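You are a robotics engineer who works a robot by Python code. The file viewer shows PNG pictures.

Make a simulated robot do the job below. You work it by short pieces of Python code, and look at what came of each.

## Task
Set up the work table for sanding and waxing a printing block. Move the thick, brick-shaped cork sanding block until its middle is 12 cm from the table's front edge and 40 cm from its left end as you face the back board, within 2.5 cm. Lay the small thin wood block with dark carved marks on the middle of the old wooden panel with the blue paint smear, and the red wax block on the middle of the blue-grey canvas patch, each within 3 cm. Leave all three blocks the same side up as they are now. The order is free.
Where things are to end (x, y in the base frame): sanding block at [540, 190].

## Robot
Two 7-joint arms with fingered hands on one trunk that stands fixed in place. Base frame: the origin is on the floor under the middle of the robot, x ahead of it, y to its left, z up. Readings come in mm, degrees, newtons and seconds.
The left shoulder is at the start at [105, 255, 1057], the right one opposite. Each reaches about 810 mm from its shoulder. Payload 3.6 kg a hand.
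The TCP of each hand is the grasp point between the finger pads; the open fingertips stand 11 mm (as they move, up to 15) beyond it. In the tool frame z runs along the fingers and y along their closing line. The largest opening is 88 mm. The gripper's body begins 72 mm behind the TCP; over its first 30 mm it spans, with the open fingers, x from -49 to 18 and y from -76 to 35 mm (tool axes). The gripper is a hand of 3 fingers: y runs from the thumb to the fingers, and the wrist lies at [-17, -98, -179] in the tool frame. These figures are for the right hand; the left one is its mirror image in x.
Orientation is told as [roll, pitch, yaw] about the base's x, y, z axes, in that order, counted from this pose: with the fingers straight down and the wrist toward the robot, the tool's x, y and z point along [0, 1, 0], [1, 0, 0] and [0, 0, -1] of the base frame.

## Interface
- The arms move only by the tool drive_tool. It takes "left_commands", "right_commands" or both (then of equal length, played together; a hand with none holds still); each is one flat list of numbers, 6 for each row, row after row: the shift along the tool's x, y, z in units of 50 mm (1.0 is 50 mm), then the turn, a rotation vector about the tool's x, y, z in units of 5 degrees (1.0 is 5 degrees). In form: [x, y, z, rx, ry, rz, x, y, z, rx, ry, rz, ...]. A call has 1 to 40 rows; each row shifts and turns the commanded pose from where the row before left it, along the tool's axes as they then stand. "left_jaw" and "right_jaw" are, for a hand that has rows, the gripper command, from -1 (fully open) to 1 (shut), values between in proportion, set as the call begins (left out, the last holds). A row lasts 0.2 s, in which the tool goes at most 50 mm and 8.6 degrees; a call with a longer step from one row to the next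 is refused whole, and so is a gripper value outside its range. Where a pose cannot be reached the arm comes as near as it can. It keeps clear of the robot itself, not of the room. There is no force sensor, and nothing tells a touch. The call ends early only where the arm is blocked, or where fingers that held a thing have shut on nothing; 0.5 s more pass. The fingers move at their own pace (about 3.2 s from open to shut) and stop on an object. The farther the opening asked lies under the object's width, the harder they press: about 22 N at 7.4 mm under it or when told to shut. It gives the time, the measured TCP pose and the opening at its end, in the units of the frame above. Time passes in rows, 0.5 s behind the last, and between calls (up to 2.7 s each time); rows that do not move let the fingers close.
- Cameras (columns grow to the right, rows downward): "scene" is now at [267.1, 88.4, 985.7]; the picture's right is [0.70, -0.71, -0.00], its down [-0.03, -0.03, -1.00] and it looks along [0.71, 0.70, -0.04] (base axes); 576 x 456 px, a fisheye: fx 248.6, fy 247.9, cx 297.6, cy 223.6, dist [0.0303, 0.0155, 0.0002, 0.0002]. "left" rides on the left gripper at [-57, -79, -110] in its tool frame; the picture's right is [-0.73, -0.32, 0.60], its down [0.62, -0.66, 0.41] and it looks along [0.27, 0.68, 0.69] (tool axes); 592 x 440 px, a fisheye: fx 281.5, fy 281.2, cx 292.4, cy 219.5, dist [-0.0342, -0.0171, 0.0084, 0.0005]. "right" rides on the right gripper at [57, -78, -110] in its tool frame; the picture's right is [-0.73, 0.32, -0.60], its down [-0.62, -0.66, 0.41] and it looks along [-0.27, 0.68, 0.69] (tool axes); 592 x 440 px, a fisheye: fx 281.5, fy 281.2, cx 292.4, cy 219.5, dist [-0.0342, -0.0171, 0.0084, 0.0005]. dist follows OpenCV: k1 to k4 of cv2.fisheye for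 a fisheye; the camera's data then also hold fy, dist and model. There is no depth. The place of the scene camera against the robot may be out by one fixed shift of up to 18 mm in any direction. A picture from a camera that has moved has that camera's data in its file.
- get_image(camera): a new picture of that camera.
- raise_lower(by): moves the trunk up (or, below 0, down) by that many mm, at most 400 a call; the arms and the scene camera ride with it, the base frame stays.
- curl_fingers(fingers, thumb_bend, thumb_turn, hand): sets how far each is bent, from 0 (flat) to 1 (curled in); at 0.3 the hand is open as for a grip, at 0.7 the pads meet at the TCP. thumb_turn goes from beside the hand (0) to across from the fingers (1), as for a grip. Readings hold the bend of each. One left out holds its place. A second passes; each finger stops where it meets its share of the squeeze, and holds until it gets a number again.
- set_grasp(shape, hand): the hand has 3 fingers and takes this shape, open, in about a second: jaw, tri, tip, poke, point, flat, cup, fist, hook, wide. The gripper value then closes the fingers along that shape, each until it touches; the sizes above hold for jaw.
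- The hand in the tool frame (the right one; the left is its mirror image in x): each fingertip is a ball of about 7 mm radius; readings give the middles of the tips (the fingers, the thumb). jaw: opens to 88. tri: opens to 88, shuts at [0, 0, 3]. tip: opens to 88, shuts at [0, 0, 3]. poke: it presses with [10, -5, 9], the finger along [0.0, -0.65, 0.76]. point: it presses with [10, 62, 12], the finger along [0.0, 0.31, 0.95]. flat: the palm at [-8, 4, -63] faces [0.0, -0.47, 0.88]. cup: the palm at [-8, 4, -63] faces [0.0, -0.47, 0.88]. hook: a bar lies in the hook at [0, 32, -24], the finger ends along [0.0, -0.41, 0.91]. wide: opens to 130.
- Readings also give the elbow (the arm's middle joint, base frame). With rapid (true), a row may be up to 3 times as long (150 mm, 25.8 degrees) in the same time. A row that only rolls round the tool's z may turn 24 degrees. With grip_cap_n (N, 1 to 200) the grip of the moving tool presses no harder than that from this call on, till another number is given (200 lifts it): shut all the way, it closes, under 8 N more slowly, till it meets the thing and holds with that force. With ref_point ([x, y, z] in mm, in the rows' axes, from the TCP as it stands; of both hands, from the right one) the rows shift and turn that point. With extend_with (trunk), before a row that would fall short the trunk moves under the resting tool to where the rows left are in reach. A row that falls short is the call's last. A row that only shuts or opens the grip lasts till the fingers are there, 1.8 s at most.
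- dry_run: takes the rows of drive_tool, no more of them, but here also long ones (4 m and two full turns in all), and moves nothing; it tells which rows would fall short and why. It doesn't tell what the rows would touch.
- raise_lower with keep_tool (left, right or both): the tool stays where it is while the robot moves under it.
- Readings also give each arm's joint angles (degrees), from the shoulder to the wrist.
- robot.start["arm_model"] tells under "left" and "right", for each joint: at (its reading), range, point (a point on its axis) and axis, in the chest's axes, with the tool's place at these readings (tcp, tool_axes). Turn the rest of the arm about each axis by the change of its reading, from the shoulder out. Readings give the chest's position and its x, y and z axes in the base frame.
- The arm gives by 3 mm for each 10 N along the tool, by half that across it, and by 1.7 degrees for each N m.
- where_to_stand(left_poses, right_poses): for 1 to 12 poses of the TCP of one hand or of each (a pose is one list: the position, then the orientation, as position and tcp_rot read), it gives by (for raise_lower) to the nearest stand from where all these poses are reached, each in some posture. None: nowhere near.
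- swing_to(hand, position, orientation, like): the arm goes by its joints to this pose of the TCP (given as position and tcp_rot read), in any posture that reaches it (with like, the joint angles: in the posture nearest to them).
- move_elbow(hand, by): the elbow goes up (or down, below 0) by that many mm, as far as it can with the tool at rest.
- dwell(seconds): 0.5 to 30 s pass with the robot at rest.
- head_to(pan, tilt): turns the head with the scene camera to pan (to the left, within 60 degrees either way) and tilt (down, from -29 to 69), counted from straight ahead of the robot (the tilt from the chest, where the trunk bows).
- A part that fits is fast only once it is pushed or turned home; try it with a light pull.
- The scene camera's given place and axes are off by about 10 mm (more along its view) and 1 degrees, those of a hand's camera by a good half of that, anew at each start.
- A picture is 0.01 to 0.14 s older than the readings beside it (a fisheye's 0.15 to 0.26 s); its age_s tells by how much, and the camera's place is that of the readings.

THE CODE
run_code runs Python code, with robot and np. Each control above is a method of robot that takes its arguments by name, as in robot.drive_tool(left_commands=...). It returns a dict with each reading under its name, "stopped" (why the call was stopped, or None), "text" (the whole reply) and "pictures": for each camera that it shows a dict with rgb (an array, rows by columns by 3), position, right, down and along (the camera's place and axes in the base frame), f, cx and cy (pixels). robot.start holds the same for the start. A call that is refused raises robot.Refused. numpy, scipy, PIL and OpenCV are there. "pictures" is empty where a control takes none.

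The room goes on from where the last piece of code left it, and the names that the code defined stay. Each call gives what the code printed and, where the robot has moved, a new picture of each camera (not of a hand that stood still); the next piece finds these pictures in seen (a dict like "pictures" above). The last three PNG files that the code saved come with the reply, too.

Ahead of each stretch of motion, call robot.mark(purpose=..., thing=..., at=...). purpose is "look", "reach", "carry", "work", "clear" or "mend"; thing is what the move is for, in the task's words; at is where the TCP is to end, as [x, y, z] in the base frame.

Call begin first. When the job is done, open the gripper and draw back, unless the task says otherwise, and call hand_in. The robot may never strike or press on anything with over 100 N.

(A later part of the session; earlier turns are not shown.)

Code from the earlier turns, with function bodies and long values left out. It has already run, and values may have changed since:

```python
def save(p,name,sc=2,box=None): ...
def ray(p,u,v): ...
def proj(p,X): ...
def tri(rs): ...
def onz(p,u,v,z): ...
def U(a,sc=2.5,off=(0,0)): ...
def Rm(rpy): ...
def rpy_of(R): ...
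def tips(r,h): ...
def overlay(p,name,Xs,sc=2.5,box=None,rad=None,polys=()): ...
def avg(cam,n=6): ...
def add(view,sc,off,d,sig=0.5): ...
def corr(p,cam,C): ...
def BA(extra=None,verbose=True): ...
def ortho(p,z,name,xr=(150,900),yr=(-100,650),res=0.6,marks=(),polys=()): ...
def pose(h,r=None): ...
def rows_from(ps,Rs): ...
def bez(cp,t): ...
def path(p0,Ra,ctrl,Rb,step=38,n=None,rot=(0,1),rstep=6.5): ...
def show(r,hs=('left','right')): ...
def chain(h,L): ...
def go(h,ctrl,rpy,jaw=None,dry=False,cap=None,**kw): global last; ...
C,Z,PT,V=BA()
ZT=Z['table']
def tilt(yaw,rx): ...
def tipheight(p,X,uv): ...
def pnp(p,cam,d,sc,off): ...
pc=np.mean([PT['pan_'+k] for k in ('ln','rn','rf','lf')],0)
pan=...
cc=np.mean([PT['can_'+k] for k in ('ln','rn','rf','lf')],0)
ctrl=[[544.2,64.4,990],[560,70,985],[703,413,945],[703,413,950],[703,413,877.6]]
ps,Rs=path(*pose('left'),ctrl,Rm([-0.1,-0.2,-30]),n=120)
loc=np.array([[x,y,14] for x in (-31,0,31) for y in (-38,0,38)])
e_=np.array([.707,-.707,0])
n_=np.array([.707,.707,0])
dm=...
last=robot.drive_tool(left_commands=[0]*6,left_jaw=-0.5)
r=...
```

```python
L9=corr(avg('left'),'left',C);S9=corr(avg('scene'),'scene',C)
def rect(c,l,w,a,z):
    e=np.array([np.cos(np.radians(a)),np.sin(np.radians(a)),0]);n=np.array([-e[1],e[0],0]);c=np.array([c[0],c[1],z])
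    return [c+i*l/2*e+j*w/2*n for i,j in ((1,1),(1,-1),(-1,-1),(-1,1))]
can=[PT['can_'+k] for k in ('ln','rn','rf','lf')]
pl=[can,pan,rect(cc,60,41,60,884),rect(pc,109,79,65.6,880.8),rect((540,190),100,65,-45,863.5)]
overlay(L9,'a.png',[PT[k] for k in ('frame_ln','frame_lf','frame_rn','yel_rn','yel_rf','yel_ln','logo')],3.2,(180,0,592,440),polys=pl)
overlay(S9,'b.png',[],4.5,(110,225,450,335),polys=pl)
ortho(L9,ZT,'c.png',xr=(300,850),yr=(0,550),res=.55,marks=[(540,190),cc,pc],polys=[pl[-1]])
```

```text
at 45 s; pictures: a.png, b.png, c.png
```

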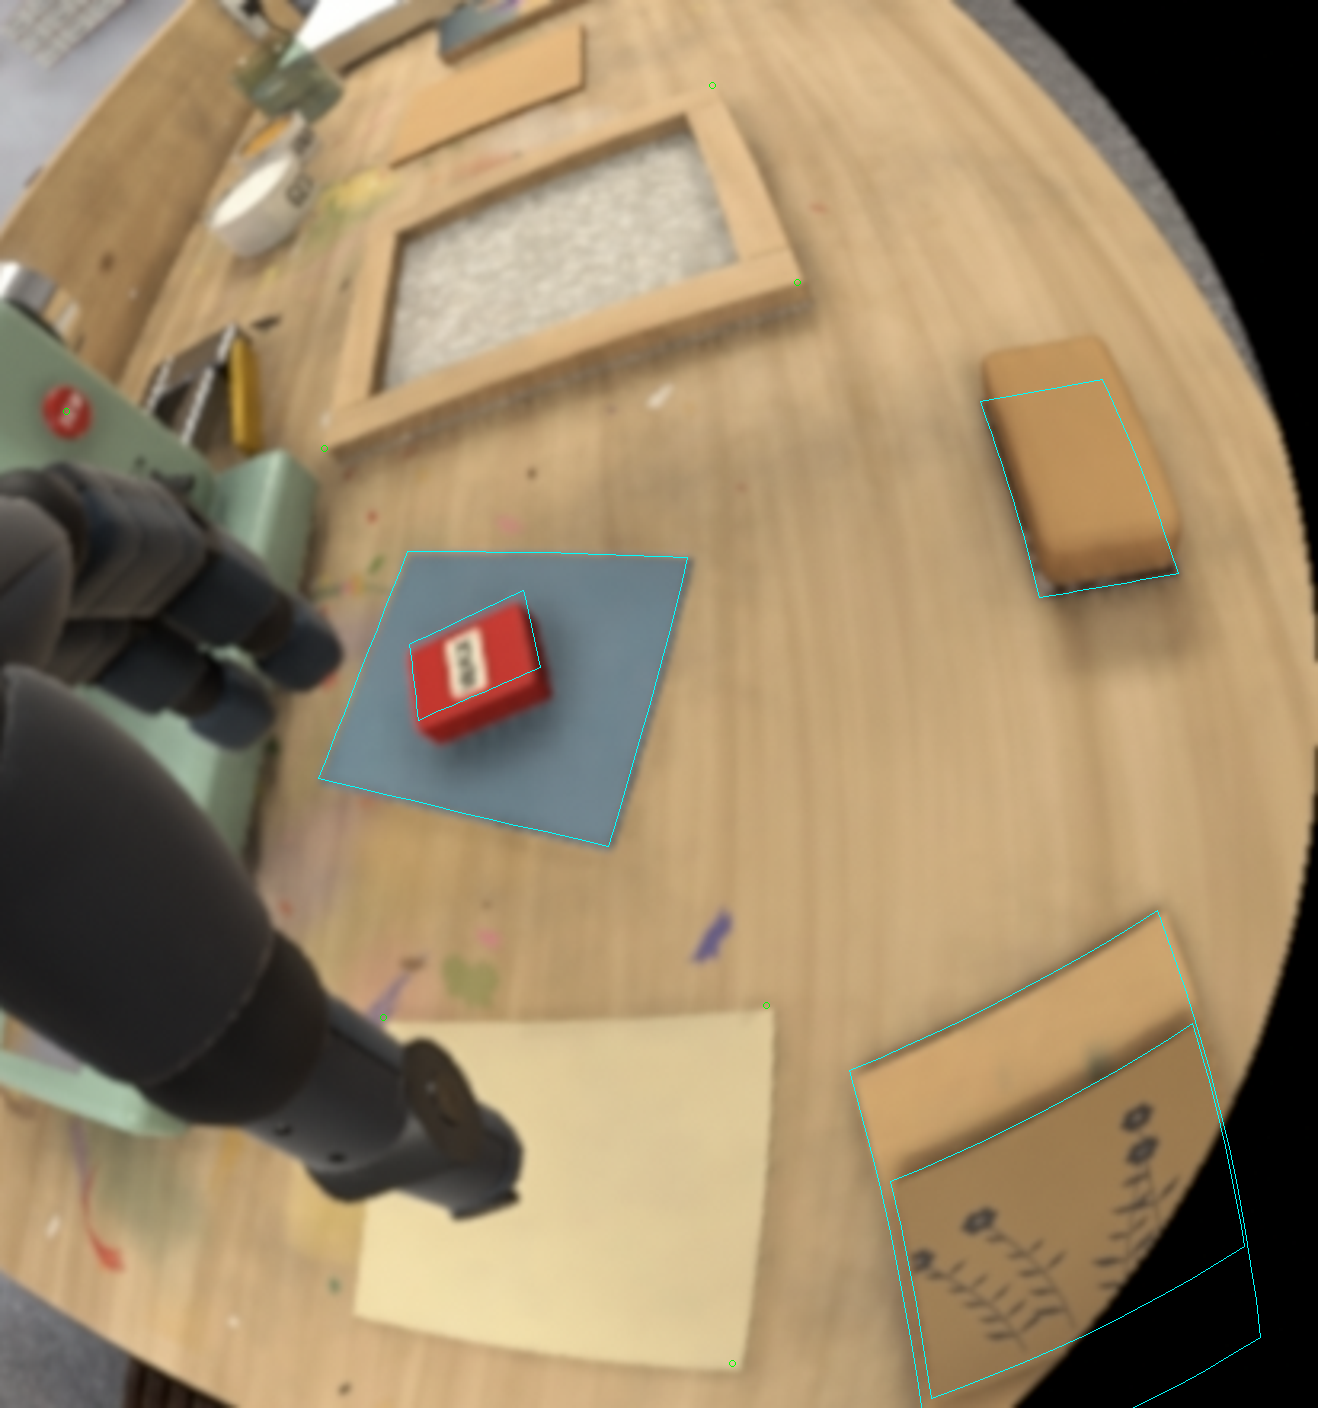

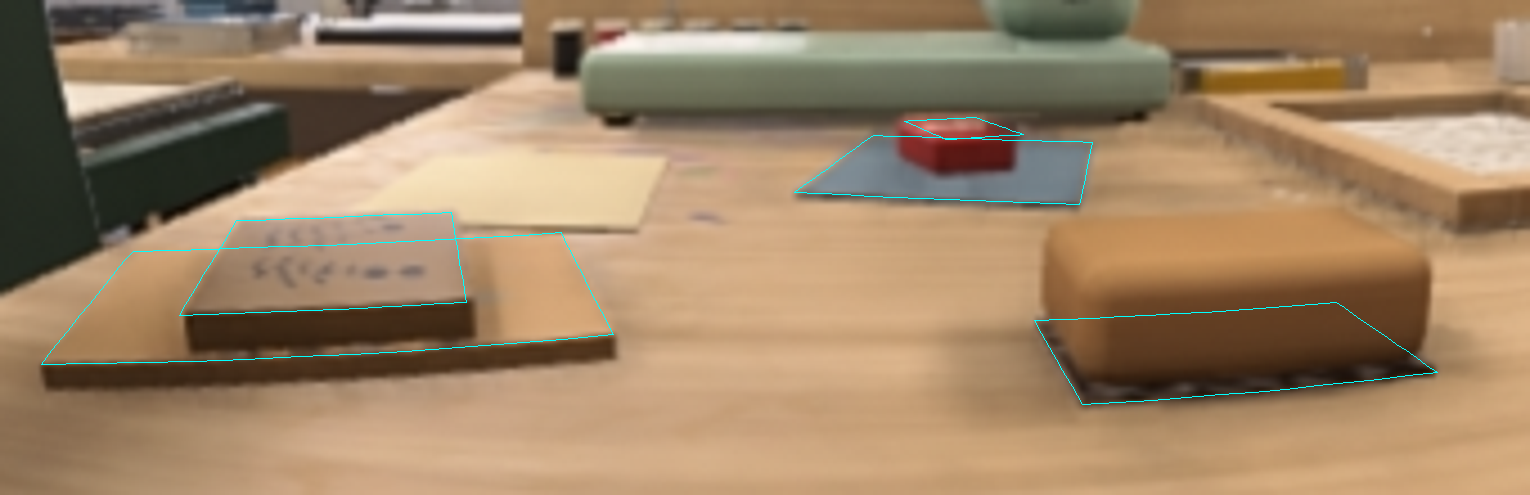

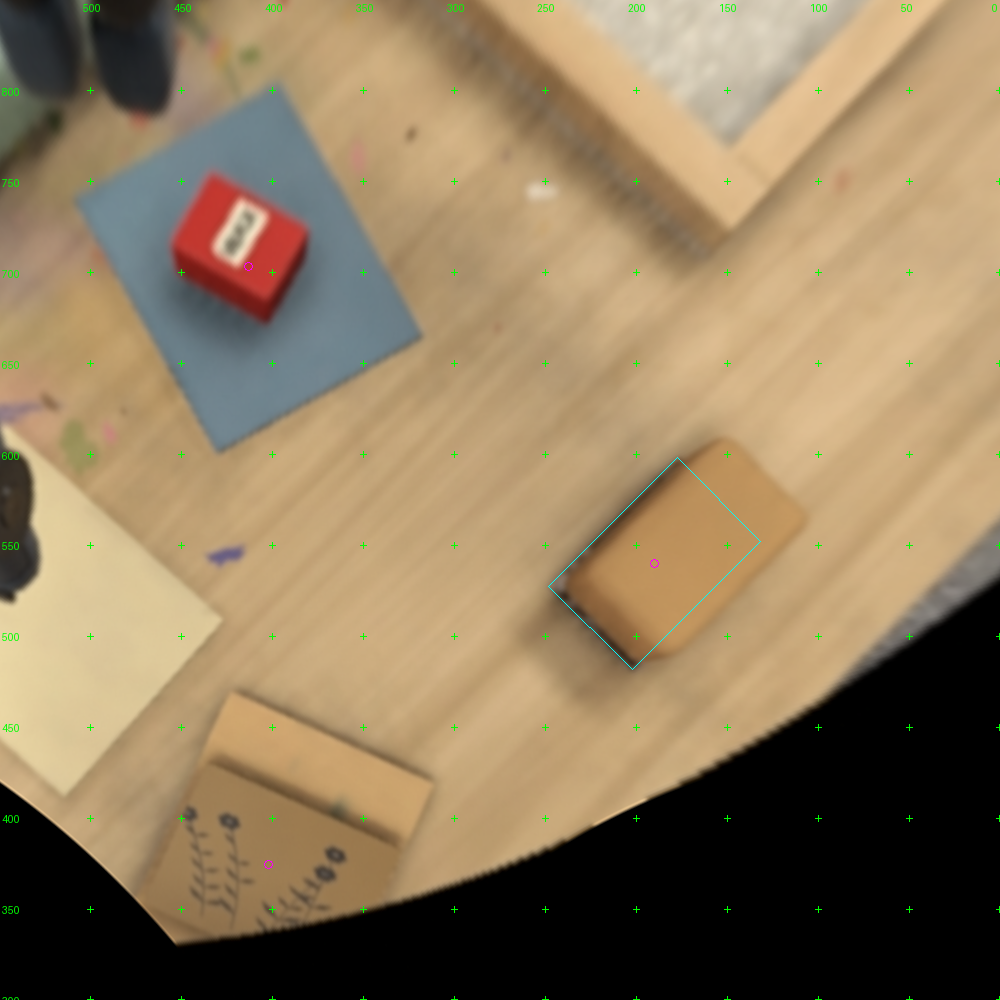

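Request:
hand_in()

```text
Handed in.
```

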